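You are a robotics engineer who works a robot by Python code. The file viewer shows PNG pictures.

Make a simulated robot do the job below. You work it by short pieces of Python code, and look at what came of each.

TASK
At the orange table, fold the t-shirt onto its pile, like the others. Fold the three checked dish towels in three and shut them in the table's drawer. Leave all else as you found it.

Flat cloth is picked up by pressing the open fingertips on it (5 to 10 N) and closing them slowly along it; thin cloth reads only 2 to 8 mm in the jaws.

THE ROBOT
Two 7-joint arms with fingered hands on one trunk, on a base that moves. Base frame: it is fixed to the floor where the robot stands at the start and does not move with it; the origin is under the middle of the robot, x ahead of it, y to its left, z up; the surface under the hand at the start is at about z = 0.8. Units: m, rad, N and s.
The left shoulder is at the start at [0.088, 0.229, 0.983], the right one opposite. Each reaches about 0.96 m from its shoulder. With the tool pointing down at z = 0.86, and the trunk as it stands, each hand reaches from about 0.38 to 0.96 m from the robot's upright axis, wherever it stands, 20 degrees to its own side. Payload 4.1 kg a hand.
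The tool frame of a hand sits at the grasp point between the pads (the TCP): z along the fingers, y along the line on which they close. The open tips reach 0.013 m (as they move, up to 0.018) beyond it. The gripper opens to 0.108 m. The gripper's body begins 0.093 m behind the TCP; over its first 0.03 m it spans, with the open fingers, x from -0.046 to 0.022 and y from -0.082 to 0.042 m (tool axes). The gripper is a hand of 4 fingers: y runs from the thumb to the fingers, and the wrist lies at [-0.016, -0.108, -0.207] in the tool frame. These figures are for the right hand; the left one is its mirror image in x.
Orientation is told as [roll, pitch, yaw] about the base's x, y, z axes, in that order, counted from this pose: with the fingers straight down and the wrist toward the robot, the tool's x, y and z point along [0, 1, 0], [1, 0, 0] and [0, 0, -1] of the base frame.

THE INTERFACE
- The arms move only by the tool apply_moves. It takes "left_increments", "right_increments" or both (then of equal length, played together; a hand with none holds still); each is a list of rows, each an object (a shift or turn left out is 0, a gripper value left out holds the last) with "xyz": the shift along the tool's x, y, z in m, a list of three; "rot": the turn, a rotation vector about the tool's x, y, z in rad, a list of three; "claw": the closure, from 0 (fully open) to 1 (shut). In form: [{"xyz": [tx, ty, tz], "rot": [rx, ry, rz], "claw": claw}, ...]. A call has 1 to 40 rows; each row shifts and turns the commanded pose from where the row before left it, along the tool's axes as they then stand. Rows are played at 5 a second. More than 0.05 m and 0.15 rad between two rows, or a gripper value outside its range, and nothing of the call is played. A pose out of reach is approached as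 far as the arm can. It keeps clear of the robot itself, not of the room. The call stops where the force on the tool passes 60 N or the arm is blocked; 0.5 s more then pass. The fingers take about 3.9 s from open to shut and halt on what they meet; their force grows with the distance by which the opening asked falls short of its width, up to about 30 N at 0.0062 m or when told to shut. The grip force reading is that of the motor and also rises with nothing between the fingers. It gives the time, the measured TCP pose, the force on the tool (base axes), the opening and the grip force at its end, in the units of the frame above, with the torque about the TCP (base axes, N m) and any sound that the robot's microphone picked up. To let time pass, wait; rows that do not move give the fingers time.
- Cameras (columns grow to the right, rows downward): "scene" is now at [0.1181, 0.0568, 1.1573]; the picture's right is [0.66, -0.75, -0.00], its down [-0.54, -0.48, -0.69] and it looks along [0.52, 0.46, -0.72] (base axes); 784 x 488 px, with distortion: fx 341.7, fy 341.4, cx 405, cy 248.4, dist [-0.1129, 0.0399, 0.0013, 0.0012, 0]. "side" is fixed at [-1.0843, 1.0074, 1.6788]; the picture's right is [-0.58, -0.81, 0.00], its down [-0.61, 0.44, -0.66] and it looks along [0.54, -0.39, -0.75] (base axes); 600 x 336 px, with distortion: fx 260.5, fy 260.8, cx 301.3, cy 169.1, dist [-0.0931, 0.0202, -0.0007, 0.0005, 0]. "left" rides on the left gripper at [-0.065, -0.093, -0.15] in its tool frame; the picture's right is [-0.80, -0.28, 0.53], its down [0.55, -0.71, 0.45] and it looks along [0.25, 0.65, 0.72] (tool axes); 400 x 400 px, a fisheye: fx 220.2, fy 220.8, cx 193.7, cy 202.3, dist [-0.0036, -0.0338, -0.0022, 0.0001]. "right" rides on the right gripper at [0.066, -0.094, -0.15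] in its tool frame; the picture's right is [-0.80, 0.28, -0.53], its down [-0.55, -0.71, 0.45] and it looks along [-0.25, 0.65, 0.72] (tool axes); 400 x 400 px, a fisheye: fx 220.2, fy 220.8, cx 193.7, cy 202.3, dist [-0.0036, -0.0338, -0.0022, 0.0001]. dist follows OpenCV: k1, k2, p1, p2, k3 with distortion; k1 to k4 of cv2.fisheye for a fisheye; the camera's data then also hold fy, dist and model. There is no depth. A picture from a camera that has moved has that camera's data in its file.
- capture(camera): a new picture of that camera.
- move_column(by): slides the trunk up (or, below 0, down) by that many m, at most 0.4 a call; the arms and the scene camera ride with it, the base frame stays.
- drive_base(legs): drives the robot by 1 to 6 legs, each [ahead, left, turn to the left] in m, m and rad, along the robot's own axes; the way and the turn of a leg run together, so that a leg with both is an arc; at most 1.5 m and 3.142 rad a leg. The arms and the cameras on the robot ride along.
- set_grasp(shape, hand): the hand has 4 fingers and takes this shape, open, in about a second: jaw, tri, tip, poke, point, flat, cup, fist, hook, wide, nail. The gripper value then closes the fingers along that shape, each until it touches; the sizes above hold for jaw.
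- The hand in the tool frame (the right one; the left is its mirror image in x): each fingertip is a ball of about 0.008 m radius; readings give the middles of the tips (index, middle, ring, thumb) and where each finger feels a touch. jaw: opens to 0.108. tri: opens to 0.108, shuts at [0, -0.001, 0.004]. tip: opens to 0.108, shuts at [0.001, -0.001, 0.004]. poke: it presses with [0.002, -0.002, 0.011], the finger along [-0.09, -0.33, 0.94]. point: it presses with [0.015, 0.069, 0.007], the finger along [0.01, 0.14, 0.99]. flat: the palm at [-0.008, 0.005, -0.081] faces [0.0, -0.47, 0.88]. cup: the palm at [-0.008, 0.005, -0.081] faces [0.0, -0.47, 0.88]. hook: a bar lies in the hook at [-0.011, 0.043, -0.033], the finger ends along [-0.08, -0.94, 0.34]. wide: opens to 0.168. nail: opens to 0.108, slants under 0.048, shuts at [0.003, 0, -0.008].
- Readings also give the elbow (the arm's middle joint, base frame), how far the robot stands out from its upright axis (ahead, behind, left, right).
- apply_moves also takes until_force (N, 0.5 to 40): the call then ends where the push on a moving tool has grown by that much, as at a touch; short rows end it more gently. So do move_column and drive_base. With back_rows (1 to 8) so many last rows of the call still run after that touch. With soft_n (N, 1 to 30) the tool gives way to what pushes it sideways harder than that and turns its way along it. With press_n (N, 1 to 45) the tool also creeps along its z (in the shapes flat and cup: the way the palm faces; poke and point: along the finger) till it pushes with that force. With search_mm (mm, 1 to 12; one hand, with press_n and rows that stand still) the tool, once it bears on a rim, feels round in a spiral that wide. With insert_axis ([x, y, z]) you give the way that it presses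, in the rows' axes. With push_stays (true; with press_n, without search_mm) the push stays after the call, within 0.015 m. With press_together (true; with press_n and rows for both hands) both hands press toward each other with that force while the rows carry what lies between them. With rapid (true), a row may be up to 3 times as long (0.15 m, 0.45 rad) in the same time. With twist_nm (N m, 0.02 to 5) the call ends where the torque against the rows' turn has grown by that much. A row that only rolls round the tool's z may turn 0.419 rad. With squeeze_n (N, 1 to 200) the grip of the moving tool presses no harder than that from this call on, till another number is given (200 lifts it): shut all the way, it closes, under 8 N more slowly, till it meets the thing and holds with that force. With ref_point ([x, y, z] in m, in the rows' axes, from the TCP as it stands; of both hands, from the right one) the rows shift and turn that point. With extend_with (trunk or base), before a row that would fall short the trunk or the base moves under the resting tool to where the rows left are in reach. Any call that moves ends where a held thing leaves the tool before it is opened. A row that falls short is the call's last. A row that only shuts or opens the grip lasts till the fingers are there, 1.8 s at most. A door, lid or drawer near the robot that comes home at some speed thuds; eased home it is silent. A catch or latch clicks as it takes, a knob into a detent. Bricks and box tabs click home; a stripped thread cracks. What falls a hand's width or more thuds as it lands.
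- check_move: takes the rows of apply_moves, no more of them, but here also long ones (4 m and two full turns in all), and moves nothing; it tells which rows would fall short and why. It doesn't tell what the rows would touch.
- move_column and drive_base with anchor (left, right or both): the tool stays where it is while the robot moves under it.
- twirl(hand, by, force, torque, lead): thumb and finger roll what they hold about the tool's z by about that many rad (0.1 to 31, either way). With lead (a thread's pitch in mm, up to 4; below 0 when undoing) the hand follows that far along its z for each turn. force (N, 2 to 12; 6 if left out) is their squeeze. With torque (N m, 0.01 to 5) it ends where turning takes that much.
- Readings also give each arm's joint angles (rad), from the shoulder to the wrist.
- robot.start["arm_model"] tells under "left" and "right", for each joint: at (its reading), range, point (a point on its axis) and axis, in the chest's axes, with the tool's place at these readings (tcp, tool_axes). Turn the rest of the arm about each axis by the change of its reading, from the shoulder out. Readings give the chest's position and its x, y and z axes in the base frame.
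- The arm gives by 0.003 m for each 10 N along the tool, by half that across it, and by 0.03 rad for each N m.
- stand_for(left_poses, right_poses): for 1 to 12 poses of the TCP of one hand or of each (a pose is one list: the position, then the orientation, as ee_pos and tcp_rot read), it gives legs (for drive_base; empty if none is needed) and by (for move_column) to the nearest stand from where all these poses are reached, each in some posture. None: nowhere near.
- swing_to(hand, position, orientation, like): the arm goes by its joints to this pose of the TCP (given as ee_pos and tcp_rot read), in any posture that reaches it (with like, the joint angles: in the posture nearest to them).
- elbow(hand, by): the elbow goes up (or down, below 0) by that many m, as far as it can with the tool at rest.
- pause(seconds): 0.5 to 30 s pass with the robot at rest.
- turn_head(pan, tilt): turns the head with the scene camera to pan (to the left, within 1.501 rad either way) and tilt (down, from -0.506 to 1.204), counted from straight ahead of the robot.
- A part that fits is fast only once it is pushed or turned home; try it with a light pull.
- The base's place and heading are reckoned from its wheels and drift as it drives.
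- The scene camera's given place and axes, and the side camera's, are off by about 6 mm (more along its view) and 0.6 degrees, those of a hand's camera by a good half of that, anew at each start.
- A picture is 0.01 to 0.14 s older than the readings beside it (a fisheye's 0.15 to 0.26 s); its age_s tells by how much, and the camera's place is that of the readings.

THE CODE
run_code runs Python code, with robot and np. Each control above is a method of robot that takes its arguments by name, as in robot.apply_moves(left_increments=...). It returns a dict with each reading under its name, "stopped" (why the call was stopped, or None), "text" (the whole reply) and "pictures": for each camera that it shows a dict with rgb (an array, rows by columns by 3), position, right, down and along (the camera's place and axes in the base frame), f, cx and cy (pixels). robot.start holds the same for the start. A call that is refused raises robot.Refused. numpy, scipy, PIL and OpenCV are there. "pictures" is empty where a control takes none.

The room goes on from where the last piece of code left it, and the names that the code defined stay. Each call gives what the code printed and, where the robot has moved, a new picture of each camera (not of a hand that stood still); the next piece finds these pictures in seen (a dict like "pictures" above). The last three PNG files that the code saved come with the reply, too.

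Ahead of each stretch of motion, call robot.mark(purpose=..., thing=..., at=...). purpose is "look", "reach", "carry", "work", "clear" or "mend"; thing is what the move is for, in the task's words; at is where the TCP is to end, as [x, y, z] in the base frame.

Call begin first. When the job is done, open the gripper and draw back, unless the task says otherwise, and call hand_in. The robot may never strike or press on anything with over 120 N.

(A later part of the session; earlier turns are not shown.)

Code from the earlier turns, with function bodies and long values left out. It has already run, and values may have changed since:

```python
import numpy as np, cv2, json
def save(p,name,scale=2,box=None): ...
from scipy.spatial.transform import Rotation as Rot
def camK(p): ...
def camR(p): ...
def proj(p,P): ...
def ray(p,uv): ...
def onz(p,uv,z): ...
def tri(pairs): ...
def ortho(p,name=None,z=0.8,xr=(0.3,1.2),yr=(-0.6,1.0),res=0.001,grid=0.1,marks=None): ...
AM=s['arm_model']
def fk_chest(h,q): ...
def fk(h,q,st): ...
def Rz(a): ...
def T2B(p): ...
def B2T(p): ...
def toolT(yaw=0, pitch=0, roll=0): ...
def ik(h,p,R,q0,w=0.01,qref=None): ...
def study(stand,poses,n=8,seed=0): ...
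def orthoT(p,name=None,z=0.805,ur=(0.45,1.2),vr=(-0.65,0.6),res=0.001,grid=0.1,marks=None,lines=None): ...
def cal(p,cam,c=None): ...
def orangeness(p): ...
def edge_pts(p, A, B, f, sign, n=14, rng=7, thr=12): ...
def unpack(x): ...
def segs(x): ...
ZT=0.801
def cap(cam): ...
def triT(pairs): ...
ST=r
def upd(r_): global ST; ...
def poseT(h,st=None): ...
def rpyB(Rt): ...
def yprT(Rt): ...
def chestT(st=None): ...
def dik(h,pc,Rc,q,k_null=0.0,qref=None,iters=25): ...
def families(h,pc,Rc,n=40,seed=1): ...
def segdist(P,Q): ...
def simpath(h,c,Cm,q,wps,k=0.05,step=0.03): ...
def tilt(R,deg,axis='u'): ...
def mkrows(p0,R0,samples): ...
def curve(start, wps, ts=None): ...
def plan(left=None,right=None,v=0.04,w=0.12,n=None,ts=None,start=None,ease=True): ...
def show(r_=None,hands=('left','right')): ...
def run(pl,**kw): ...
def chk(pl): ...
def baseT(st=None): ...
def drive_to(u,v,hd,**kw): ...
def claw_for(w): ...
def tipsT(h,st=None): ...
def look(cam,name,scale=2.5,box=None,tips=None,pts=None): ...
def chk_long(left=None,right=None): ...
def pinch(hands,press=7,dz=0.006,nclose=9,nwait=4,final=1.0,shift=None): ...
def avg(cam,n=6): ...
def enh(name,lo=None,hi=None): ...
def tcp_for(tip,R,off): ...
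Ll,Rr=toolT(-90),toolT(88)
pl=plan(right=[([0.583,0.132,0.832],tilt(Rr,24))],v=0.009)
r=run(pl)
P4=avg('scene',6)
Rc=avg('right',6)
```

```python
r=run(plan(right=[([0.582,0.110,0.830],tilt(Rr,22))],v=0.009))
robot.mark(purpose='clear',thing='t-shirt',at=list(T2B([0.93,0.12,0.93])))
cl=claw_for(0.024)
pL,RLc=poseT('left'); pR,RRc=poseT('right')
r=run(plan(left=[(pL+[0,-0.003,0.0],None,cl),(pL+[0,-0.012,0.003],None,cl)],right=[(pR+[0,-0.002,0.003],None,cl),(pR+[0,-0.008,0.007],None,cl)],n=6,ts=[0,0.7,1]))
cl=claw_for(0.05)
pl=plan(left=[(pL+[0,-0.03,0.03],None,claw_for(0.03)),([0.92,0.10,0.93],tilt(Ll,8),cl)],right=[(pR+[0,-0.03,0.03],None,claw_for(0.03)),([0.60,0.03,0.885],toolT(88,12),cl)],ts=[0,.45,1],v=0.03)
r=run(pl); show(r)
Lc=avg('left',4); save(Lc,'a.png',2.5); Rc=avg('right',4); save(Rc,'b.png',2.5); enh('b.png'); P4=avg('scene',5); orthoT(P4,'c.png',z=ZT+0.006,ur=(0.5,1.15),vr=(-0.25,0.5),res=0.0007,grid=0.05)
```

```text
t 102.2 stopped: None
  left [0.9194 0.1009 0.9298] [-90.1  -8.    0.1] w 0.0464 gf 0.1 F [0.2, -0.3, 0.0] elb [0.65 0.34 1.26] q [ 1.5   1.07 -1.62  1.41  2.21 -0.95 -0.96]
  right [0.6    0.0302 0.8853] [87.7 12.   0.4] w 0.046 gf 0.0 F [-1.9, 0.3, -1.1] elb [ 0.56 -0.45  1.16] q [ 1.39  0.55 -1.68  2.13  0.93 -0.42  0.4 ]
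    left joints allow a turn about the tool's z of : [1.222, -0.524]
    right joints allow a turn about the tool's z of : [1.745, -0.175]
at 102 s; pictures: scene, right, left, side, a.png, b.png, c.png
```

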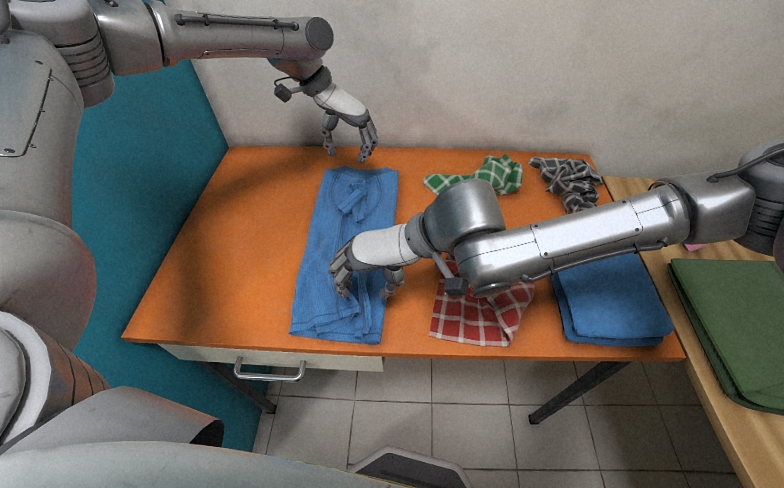

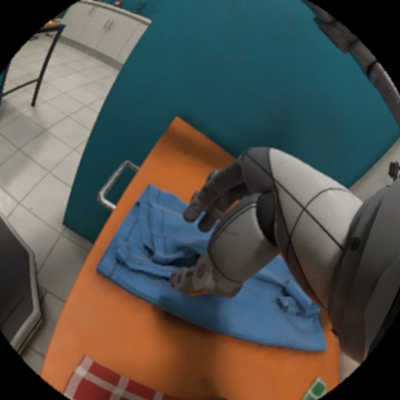

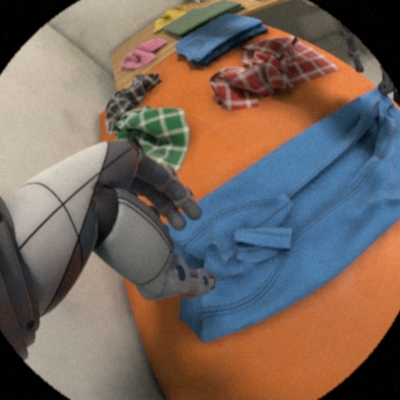

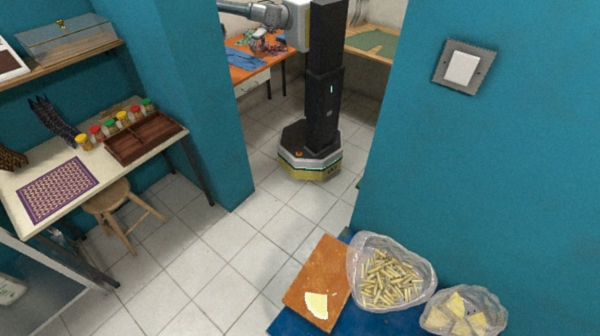

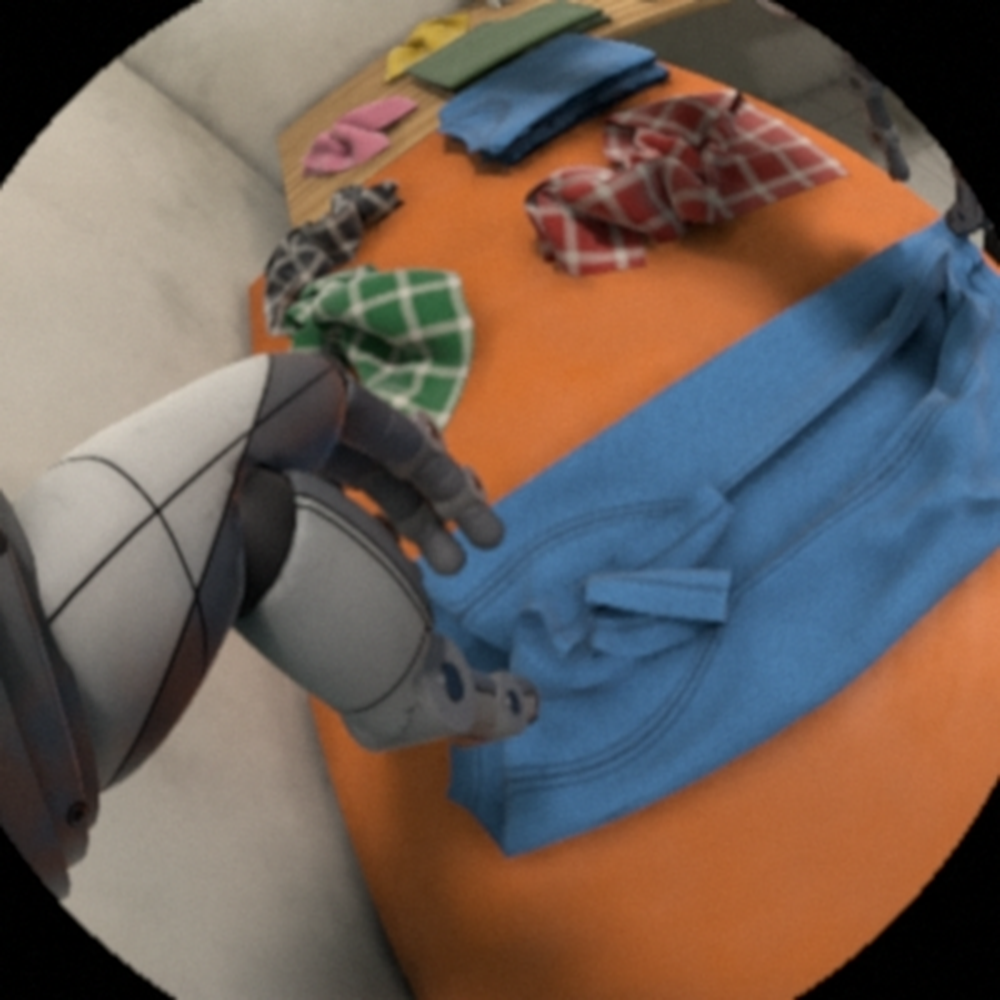

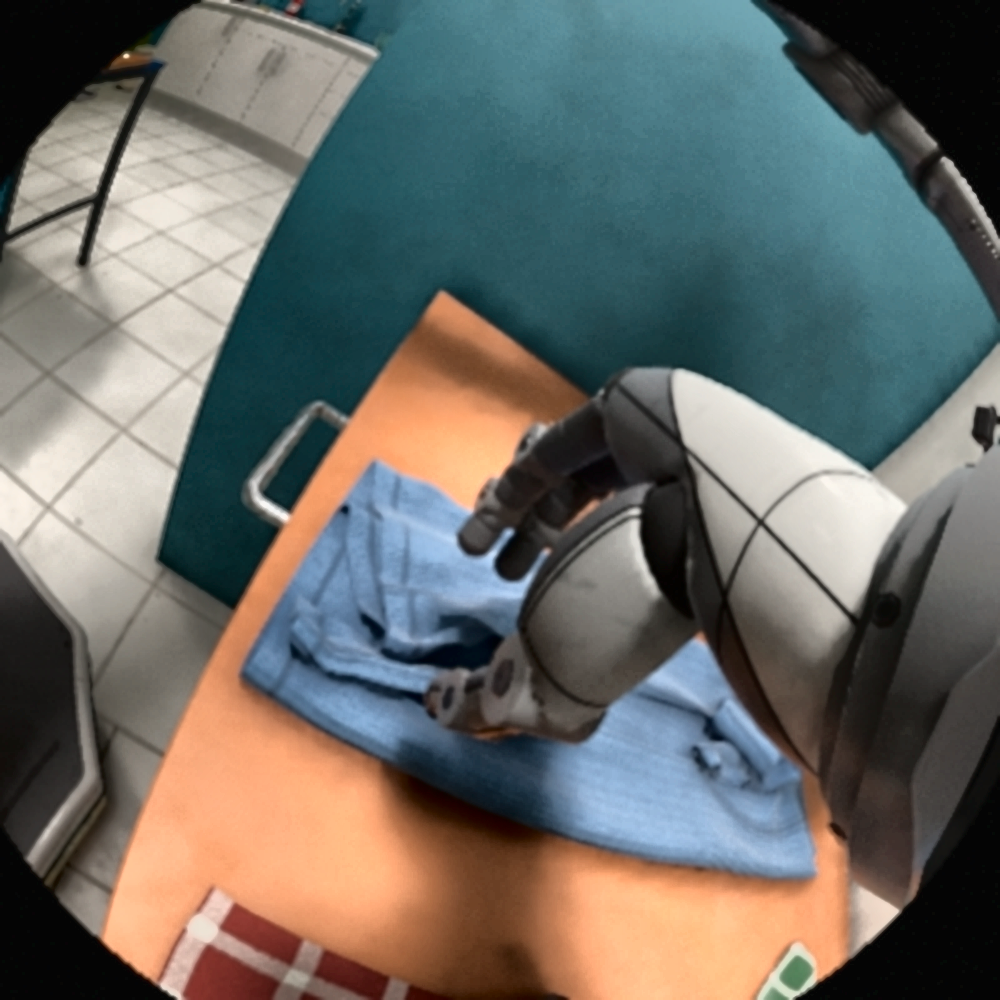

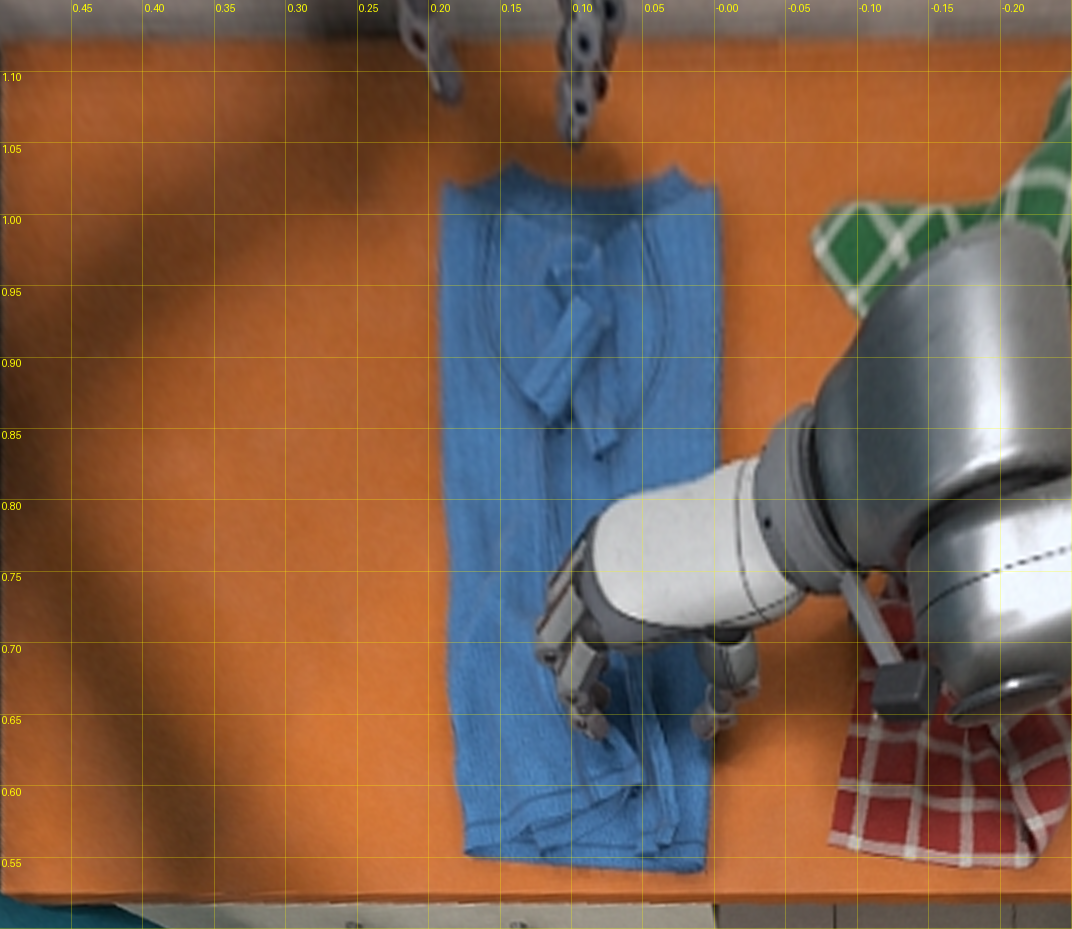

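```python
robot.mark(purpose='reach',thing='t-shirt shoulders',at=list(T2B([0.968,0.168,0.83])))
r=drive_to(0.19,-0.09,3); show(r); print(baseT())
r=upd(robot.turn_head(pan=0.12,tilt=0.88))
cl=claw_for(0.058)
LS,RS=toolT(-18,2),toolT(18,2)
pl=plan(left=[([0.95,0.19,0.90],toolT(-28,2),cl),([0.968,0.168,0.85],LS,cl)],right=[([0.88,0.03,0.91],toolT(35,4),cl),([0.968,0.021,0.85],RS,cl)],v=0.04,ts=[0,0.7,1])
chk(pl)
```

```text
t 103.6 stopped: None
  left [0.8781 0.2376 0.93  ] [-75.1  -7.8   0.1] w 0.0466 gf 0.0 F [-0.6, -0.7, 0.6] elb [0.55 0.4  1.26] q [ 1.5   1.07 -1.62  1.4   2.21 -0.95 -0.96]
  right [0.5871 0.088  0.8857] [102.6  12.    0.4] w 0.0462 gf 0.1 F [-0.3, -1.8, -1.7] elb [ 0.67 -0.38  1.16] q [ 1.4   0.54 -1.68  2.13  0.93 -0.42  0.4 ]
(array([ 0.1881, -0.0923]), np.float64(2.608677695908746))
19 rows: every row is in reach
at 105 s; pictures: scene, right, left, side
```

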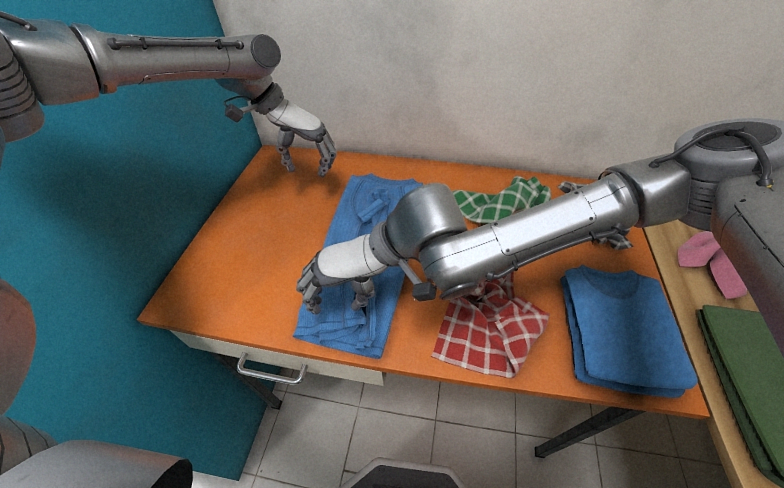

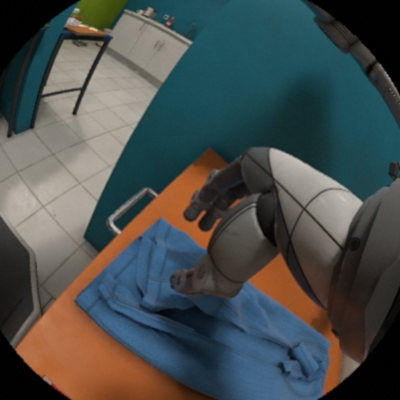

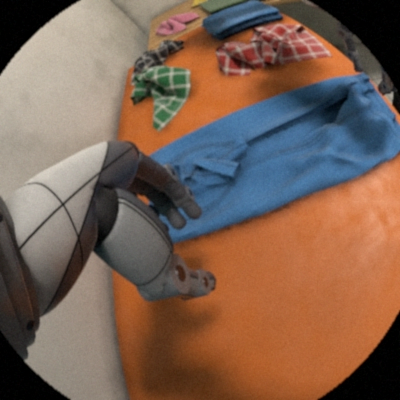

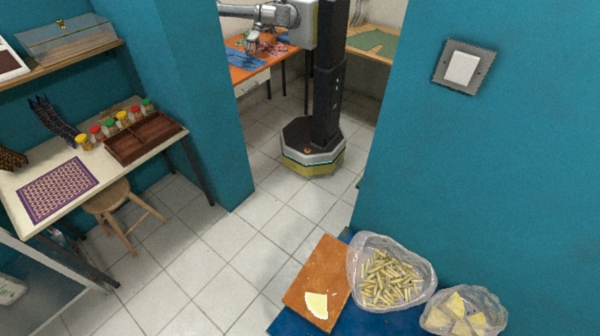

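```python
r=run(pl); show(r)
gl=tipsT('left'); gl[:,2]=ZT+.008; gr=tipsT('right'); gr[:,2]=ZT+.008
Lc=look('left','a.png',4,(100,130,330,360),pts=gl); Rc=look('right','b.png',4,(70,130,300,360),pts=gr)
P4=avg('scene',4); orthoT(P4,'c.png',z=ZT+0.006,ur=(0.5,1.15),vr=(-0.25,0.55),res=0.0007,grid=0.05,marks=list(gl)+list(gr))
```

```text
t 109.5 stopped: None
  left [0.9677 0.1686 0.8501] [-18.3   2.   -0.2] w 0.0568 gf 0.1 F [0.2, 1.3, 0.9] elb [0.64 0.21 1.31] q [ 1.84  0.55 -2.59  1.36  2.76  0.06 -0.13]
  right [0.968  0.0226 0.8506] [18.   2.2  0.1] w 0.057 gf 0.0 F [0.2, -0.4, -1.6] elb [ 0.66 -0.31  1.11] q [ 1.3   0.31 -1.44  1.2   0.74 -0.95  1.18]
    left joints allow a turn about the tool's z of : [1.047, 0.0]
    right joints allow a turn about the tool's z of : [0.873, -0.698]
at 110 s; pictures: scene, right, left, side, a.png, b.png, c.png
```

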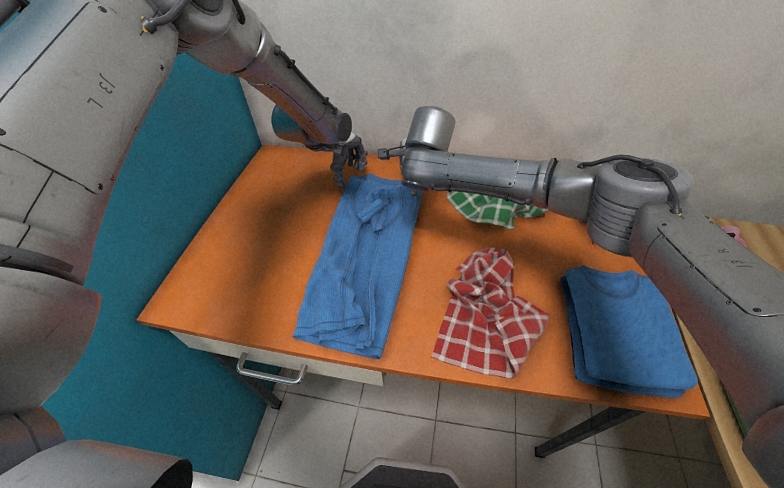

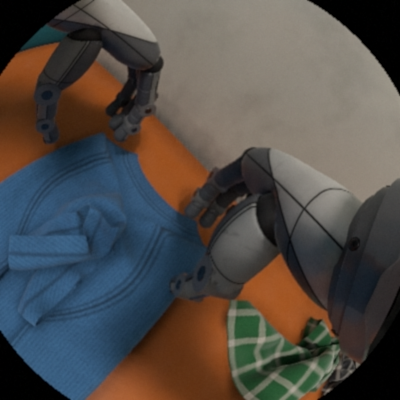

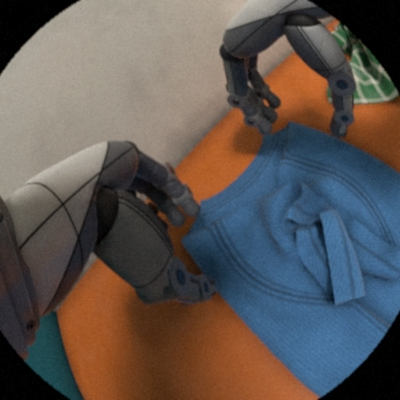

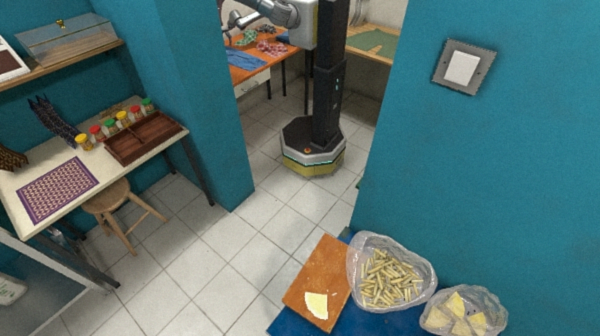

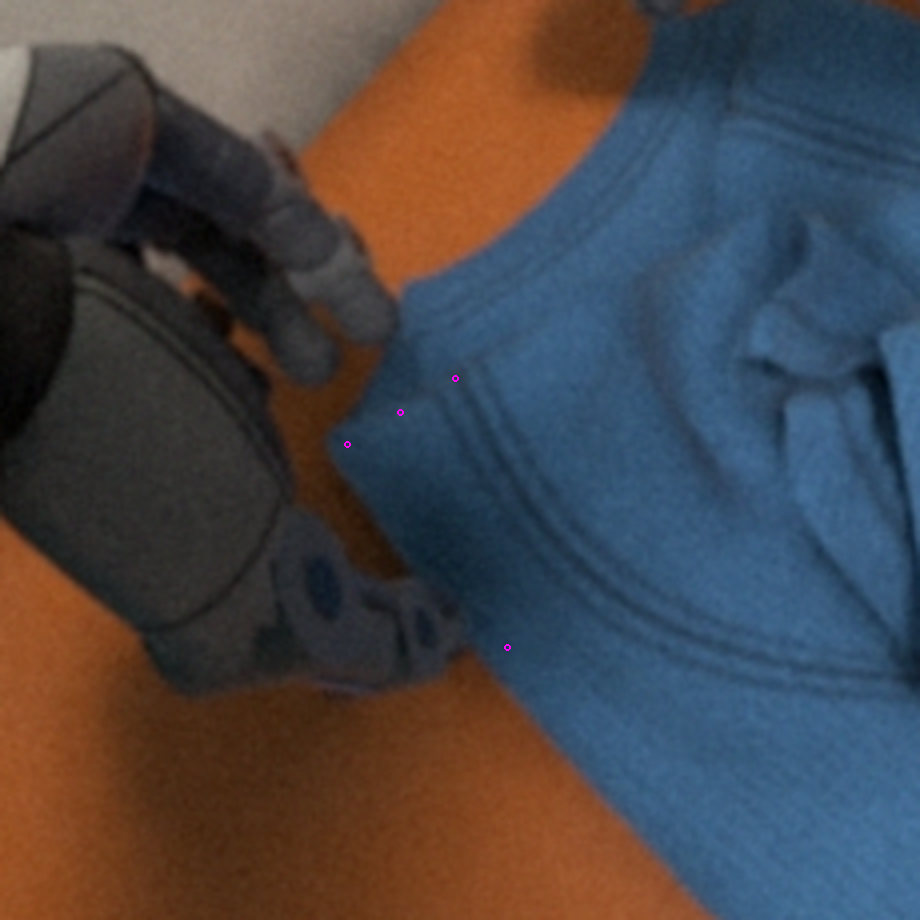

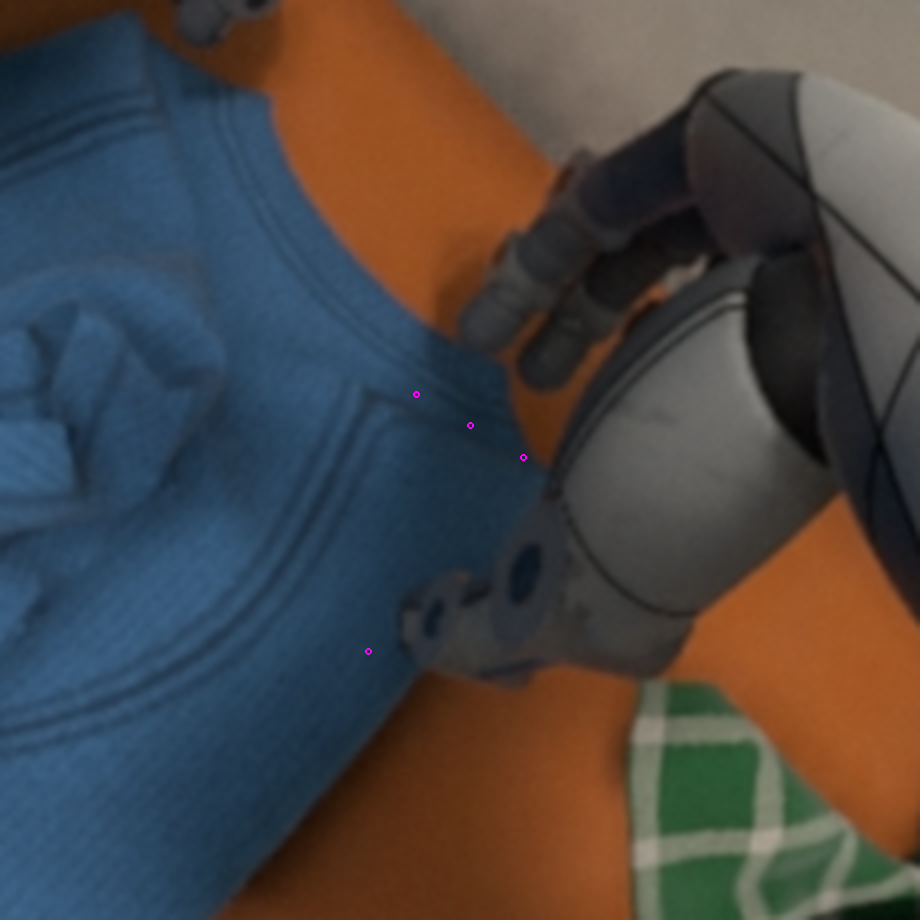

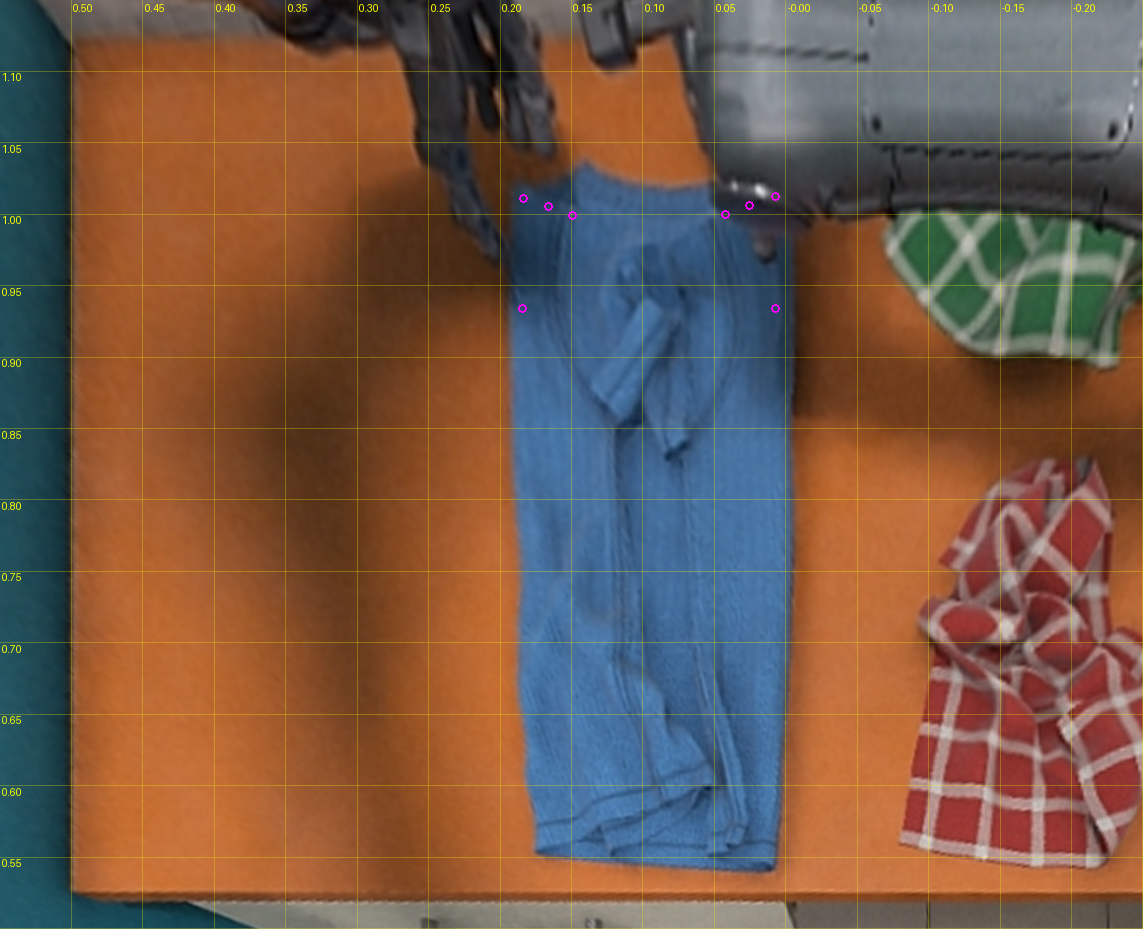

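```python
def both(u,z,pitch=0,vl=0.163,vr=0.027):
    Rp=Rot.from_euler('y',-np.radians(pitch)).as_matrix()
    return ([u,vl,z],Rp@LS),([u,vr,z],Rp@RS)
W=[both(0.968,0.815),both(0.95,0.90),both(0.89,0.97,5),both(0.83,0.89,10),both(0.80,0.84,10),both(0.78,0.835,-12),both(0.70,0.835,-12)]
pl=plan(left=[w[0] for w in W],right=[w[1] for w in W],v=0.045); chk(pl)
```

```text
22 rows: left hand would fall short: row 6, 8, 10, 20, 22 (row 6: joint 3, 5 at its end (1 is at the shoulder); short by 0.023 m and 0.035 rad; another posture of the arm reaches the last pose; with extend_with the robot looks for a place from which the rows are in reach)
at 110 s; pictures: scene, side
```

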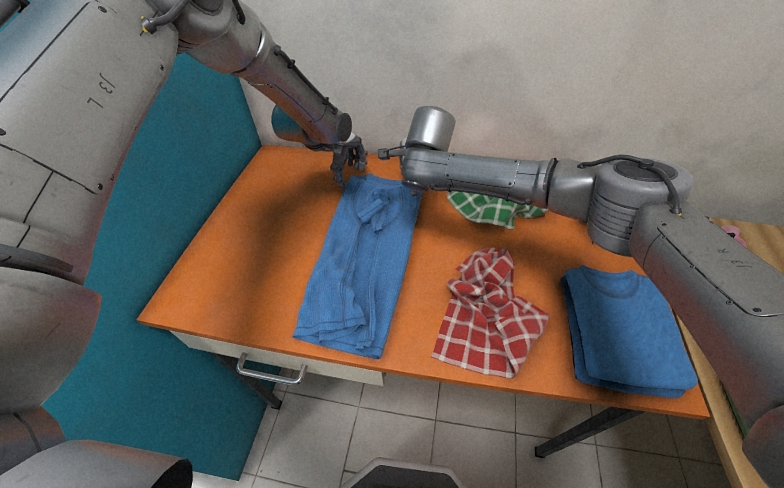

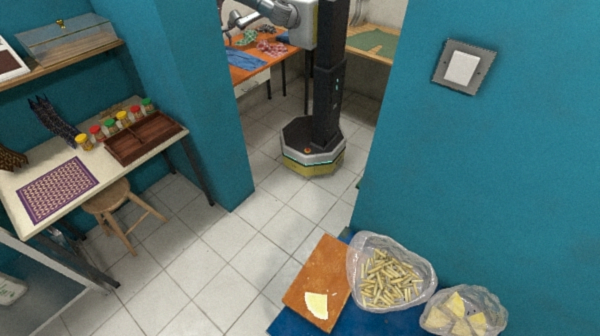

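```python
def nullcurve(h,q,sgn,n=60,ds=0.08):
    c0,C0=chestT(); q=np.array(q,float); p,R,_,_=fk_chest(h,q); prev=None; out=[]; rg=np.array(AM[h]['range'])
    for i in range(n):
        pp,RR,pts,ax=fk_chest(h,q); J=np.vstack([np.cross(ax,pp-pts).T,ax.T]); nv=np.linalg.svd(J)[2][-1]
        if prev is None: nv*=np.sign(nv[4])*sgn
        elif nv@prev<0: nv=-nv
        prev=nv; q=q+ds*nv
        for _ in range(3):
            pp,RR,pts,ax=fk_chest(h,q); J=np.vstack([np.cross(ax,pp-pts).T,ax.T]); q=q+np.linalg.pinv(J)@np.r_[p-pp,Rot.from_matrix(R@RR.T).as_rotvec()]
        out.append((q.copy(),C0@pts[3]+c0))
        if (q<rg[:,0]-0.03).any() or (q>rg[:,1]+0.03).any(): break
    return out
for sg in (1,-1):
    o=nullcurve('left',ST['left_joint angles'],sg,n=70)
    print(sg); [print(np.round(a,2),np.round(b,3)) for a,b in o[::5]+[o[-1]]]
```

```text
1
[ 1.84  0.55 -2.58  1.35  2.81  0.05 -0.18] [0.642 0.214 1.311]
[ 1.84  0.55 -2.57  1.33  2.91  0.03 -0.3 ] [0.642 0.215 1.31 ]
-1
[ 1.85  0.54 -2.6   1.37  2.7   0.08 -0.07] [0.642 0.212 1.312]
[ 1.85  0.54 -2.6   1.37  2.7   0.08 -0.07] [0.642 0.212 1.312]
at 110 s; pictures: none, as the robot has not moved
```

```python
c0,C0=chestT(); qa=np.array(ST['left_joint angles'])
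tp=np.array([0.962,0.175,0.875])
for q0 in ([1.3,0.45,-1.44,1.3,0.9,-0.9,1.0],[1.6,0.5,-1.9,1.4,0.9,-0.5,1.2],[1.4,0.5,-1.5,1.1,-2.0,0.9,-2.0],[1.75,0.55,-2.2,1.5,1.2,-0.2,1.1]):
    q,e=dik('left',C0.T@(tp-c0),C0.T@LS,q0); print(np.round(q,2),e)
    P=[]
    for t in np.linspace(0,1,9):
        p,R,pts,_=fk_chest('left',qa*(1-t)+q*t); P.append(C0@p+c0)
    print(np.round(P,3).T, C0@pts[3]+c0)
```

```text
[ 1.2   0.95 -1.42  1.54  1.   -0.69  0.76] 7.1270475120137915e-06
[[0.968 0.94  0.918 0.905 0.901 0.907 0.921 0.941 0.962]
 [0.169 0.133 0.106 0.089 0.082 0.087 0.104 0.133 0.175]
 [0.85  0.819 0.802 0.796 0.798 0.807 0.822 0.845 0.875]] [0.5678 0.3933 1.1548]
[ 1.54  0.93 -2.02  1.53  0.96 -0.35  1.13] 2.4734232806661136e-05
[[0.968 0.957 0.947 0.941 0.938 0.939 0.944 0.952 0.962]
 [0.169 0.16  0.154 0.151 0.151 0.154 0.159 0.166 0.175]
 [0.85  0.839 0.833 0.83  0.831 0.836 0.844 0.857 0.875]] [0.592  0.3637 1.2462]
[ 1.3   0.93 -1.49  1.14 -1.57  0.59 -2.98] 0.0007329352801944863
[[ 0.968  1.017  1.061  1.076  1.053  1.005  0.96   0.944  0.962]
 [ 0.169  0.147  0.105  0.05  -0.    -0.026 -0.009  0.058  0.175]
 [ 0.85   0.869  0.911  0.964  1.005  1.011  0.976  0.918  0.875]] [0.5819 0.3797 1.1817]
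[ 1.59  0.91 -2.12  1.52  0.91 -0.28  1.25] 9.260787100444845e-06
[[0.968 0.96  0.953 0.948 0.946 0.946 0.949 0.955 0.962]
 [0.169 0.164 0.161 0.16  0.161 0.163 0.166 0.17  0.175]
 [0.85  0.843 0.839 0.837 0.838 0.842 0.85  0.861 0.875]] [0.5966 0.354  1.2601]
at 110 s; pictures: none, as the robot has not moved
```

```python
tp=np.array([0.965,0.172,0.885])
q,e=dik('left',C0.T@(tp-c0),C0.T@LS,[1.55,0.92,-2.04,1.52,0.95,-0.34,1.15])
robot.mark(purpose='reach',thing='t-shirt left shoulder',at=list(T2B(tp)))
r=upd(robot.swing_to(hand='left',position=list(T2B(tp)),orientation=list(rpyB(LS)),like=list(q))); show(r)
pl=plan(left=[w[0] for w in W],right=[w[1] for w in W],v=0.045); chk(pl)
```

```text
t 112.0 stopped: None
  left [0.9649 0.172  0.8858] [-18.2   1.9  -0.1] w 0.0568 gf 0.2 F [-1.6, 0.0, 0.2] elb [0.59 0.36 1.25] q [ 1.54  0.94 -1.99  1.53  1.01 -0.37  1.08]
  right [0.9681 0.0226 0.8506] [18.   2.2  0.1] w 0.057 gf 0.1 F [-1.0, -0.6, -2.4] elb [ 0.66 -0.31  1.11] q [ 1.3   0.31 -1.44  1.2   0.74 -0.95  1.18]
23 rows: every row is in reach
at 112 s; pictures: scene, left, side
```

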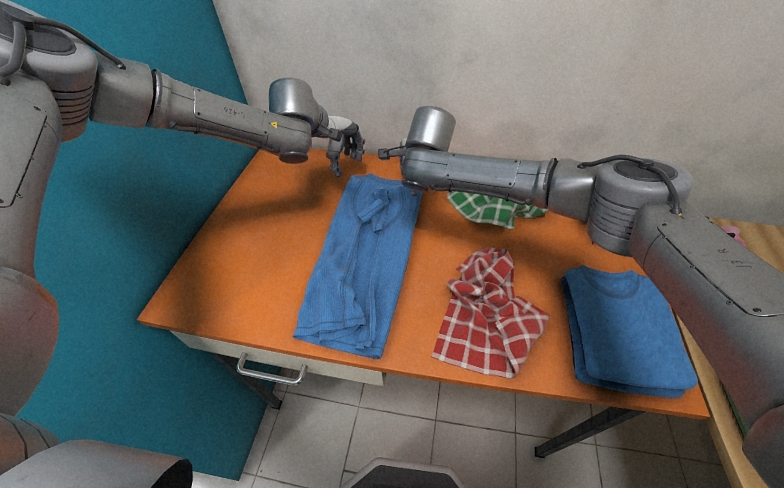

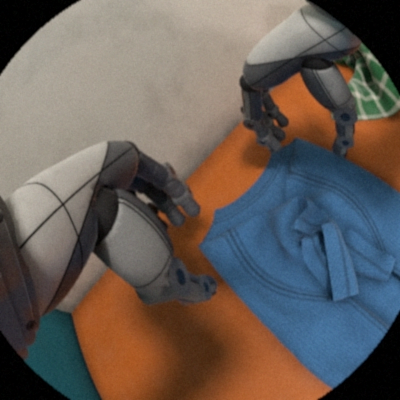

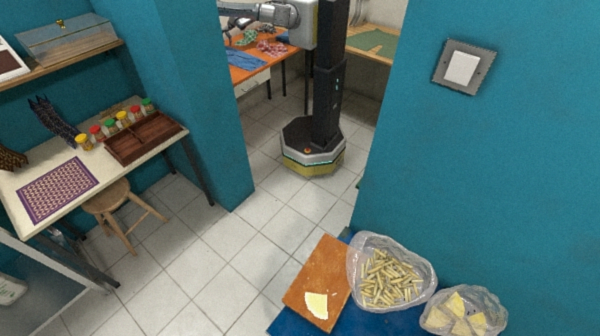

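```python
robot.mark(purpose='reach',thing='t-shirt shoulders',at=list(T2B([0.968,0.163,0.818])))
w=both(0.968,0.824)
r=run(plan(left=[w[0]],right=[w[1]],v=0.02))
r=pinch(['left','right'],press=9,dz=0.005,nclose=13,nwait=5); show(r); print(r['left_fingertips'],r['right_fingertips'])
Lc=look('left','a.png',3,(100,80,400,380)); Rc=look('right','b.png',3,(0,80,300,380))
```

```text
t 122.4 stopped: None
  left [0.9689 0.1619 0.8144] [-17.8   2.6  -0. ] w 0.0104 gf 30.0 F [0.1, -0.5, 9.3] elb [0.59 0.35 1.18] q [ 1.36  0.85 -1.88  1.4   0.85 -0.37  1.14]
  right [0.9683 0.0284 0.813 ] [18.2  2.3  0.1] w 0.0116 gf 29.8 F [-0.7, 2.6, 8.3] elb [ 0.65 -0.29  1.08] q [ 1.25  0.24 -1.44  1.09  0.7  -0.89  1.15]
    left_mean force : [0.15, 0.18, 8.78]
    right_mean force : [0.62, 1.92, 8.78]
    left joints allow a turn about the tool's z of : [0.175, -0.873]
    right joints allow a turn about the tool's z of : [0.873, -0.524]
[[-0.0093, 0.0127, 0.0039], [0.0104, 0.0134, 0.0038], [0.0262, 0.0092, 0.0007], [-0.0023, -0.0036, 0.0001]] [[0.0052, 0.0142, 0.0037], [-0.0098, 0.0133, 0.003], [-0.028, 0.0099, 0.0007], [0.0018, -0.0038, -0.0001]]
at 122 s; pictures: scene, right, left, side, a.png, b.png
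```

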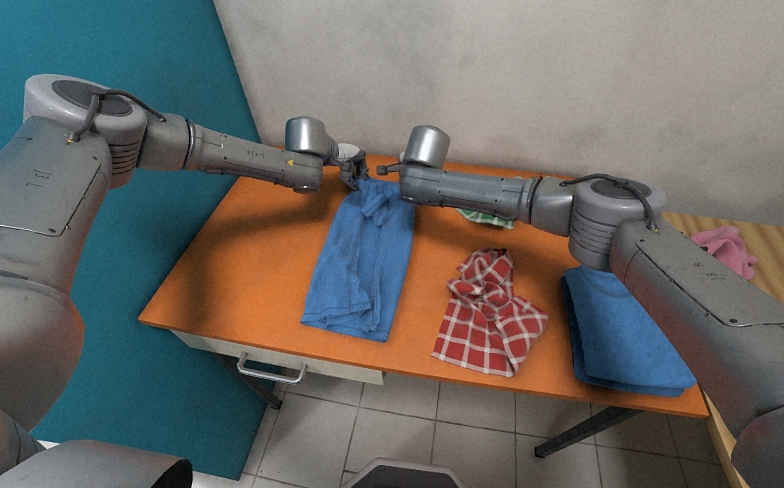

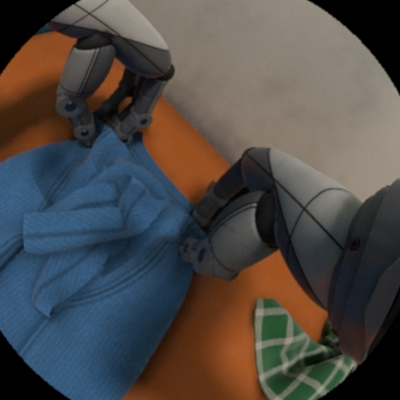

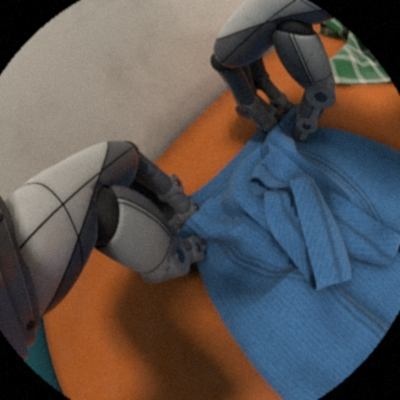

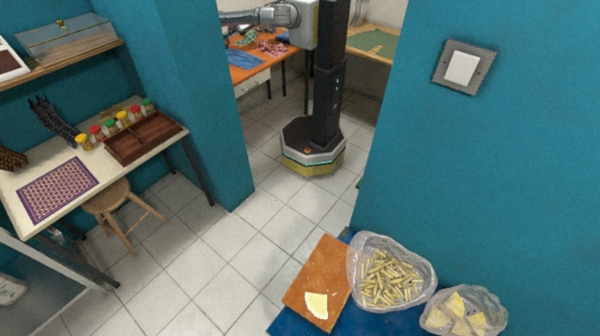

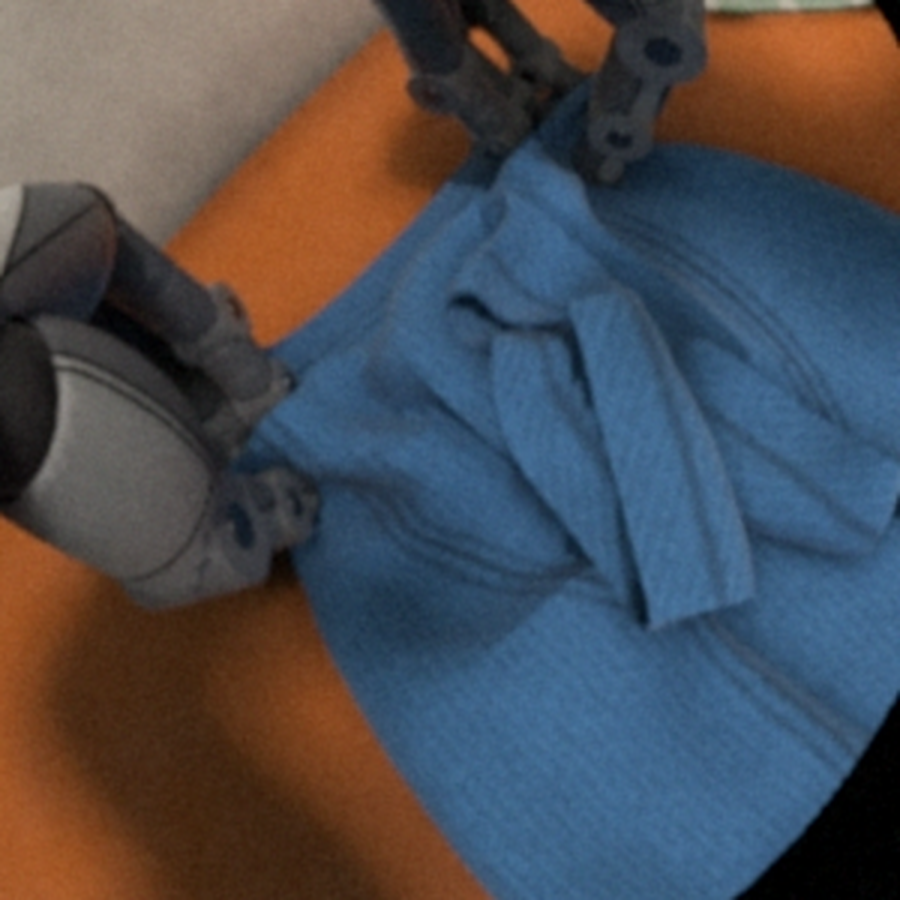

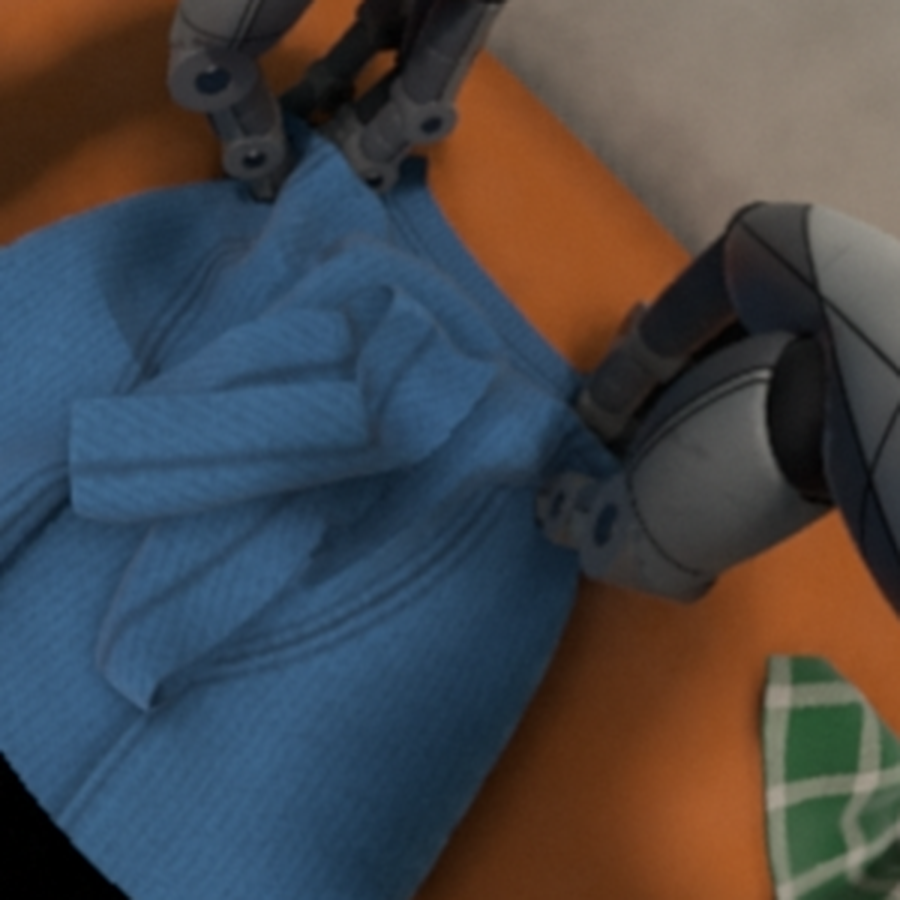

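```python
robot.mark(purpose='work',thing='t-shirt: fold it in half',at=list(T2B([0.885,0.167,0.94])))
W=[both(0.966,0.84,0,0.164,0.026),both(0.94,0.895,0,0.166,0.024),both(0.885,0.942,3,0.167,0.023)]
r=run(plan(left=[w[0] for w in W],right=[w[1] for w in W],v=0.02)); show(r)
Lc=look('left','a.png',2.5); P4=avg('scene',3); save(P4,'b.png',4,(240,80,500,380)); orthoT(P4,'c.png',z=ZT+0.006,ur=(0.5,1.15),vr=(-0.25,0.55),res=0.0007,grid=0.05)
```

```text
t 125.8 stopped: None
  left [0.8852 0.1673 0.937 ] [-18.1   4.4   0.9] w 0.0028 gf 30.1 F [-1.0, -1.1, -0.1] elb [0.53 0.43 1.27] q [ 1.51  1.17 -1.85  1.91  0.74 -0.58  1.26]
  right [0.8852 0.0223 0.9364] [17.9  4.5 -0.8] w 0.01 gf 30.1 F [0.3, 1.1, -0.5] elb [ 0.67 -0.36  1.14] q [ 1.33  0.46 -1.36  1.67  0.66 -1.26  1.35]
    left joints allow a turn about the tool's z of : [0.349, -1.047]
    right joints allow a turn about the tool's z of : [1.047, -2.094]
at 126 s; pictures: scene, right, left, side, a.png, b.png, c.png
```

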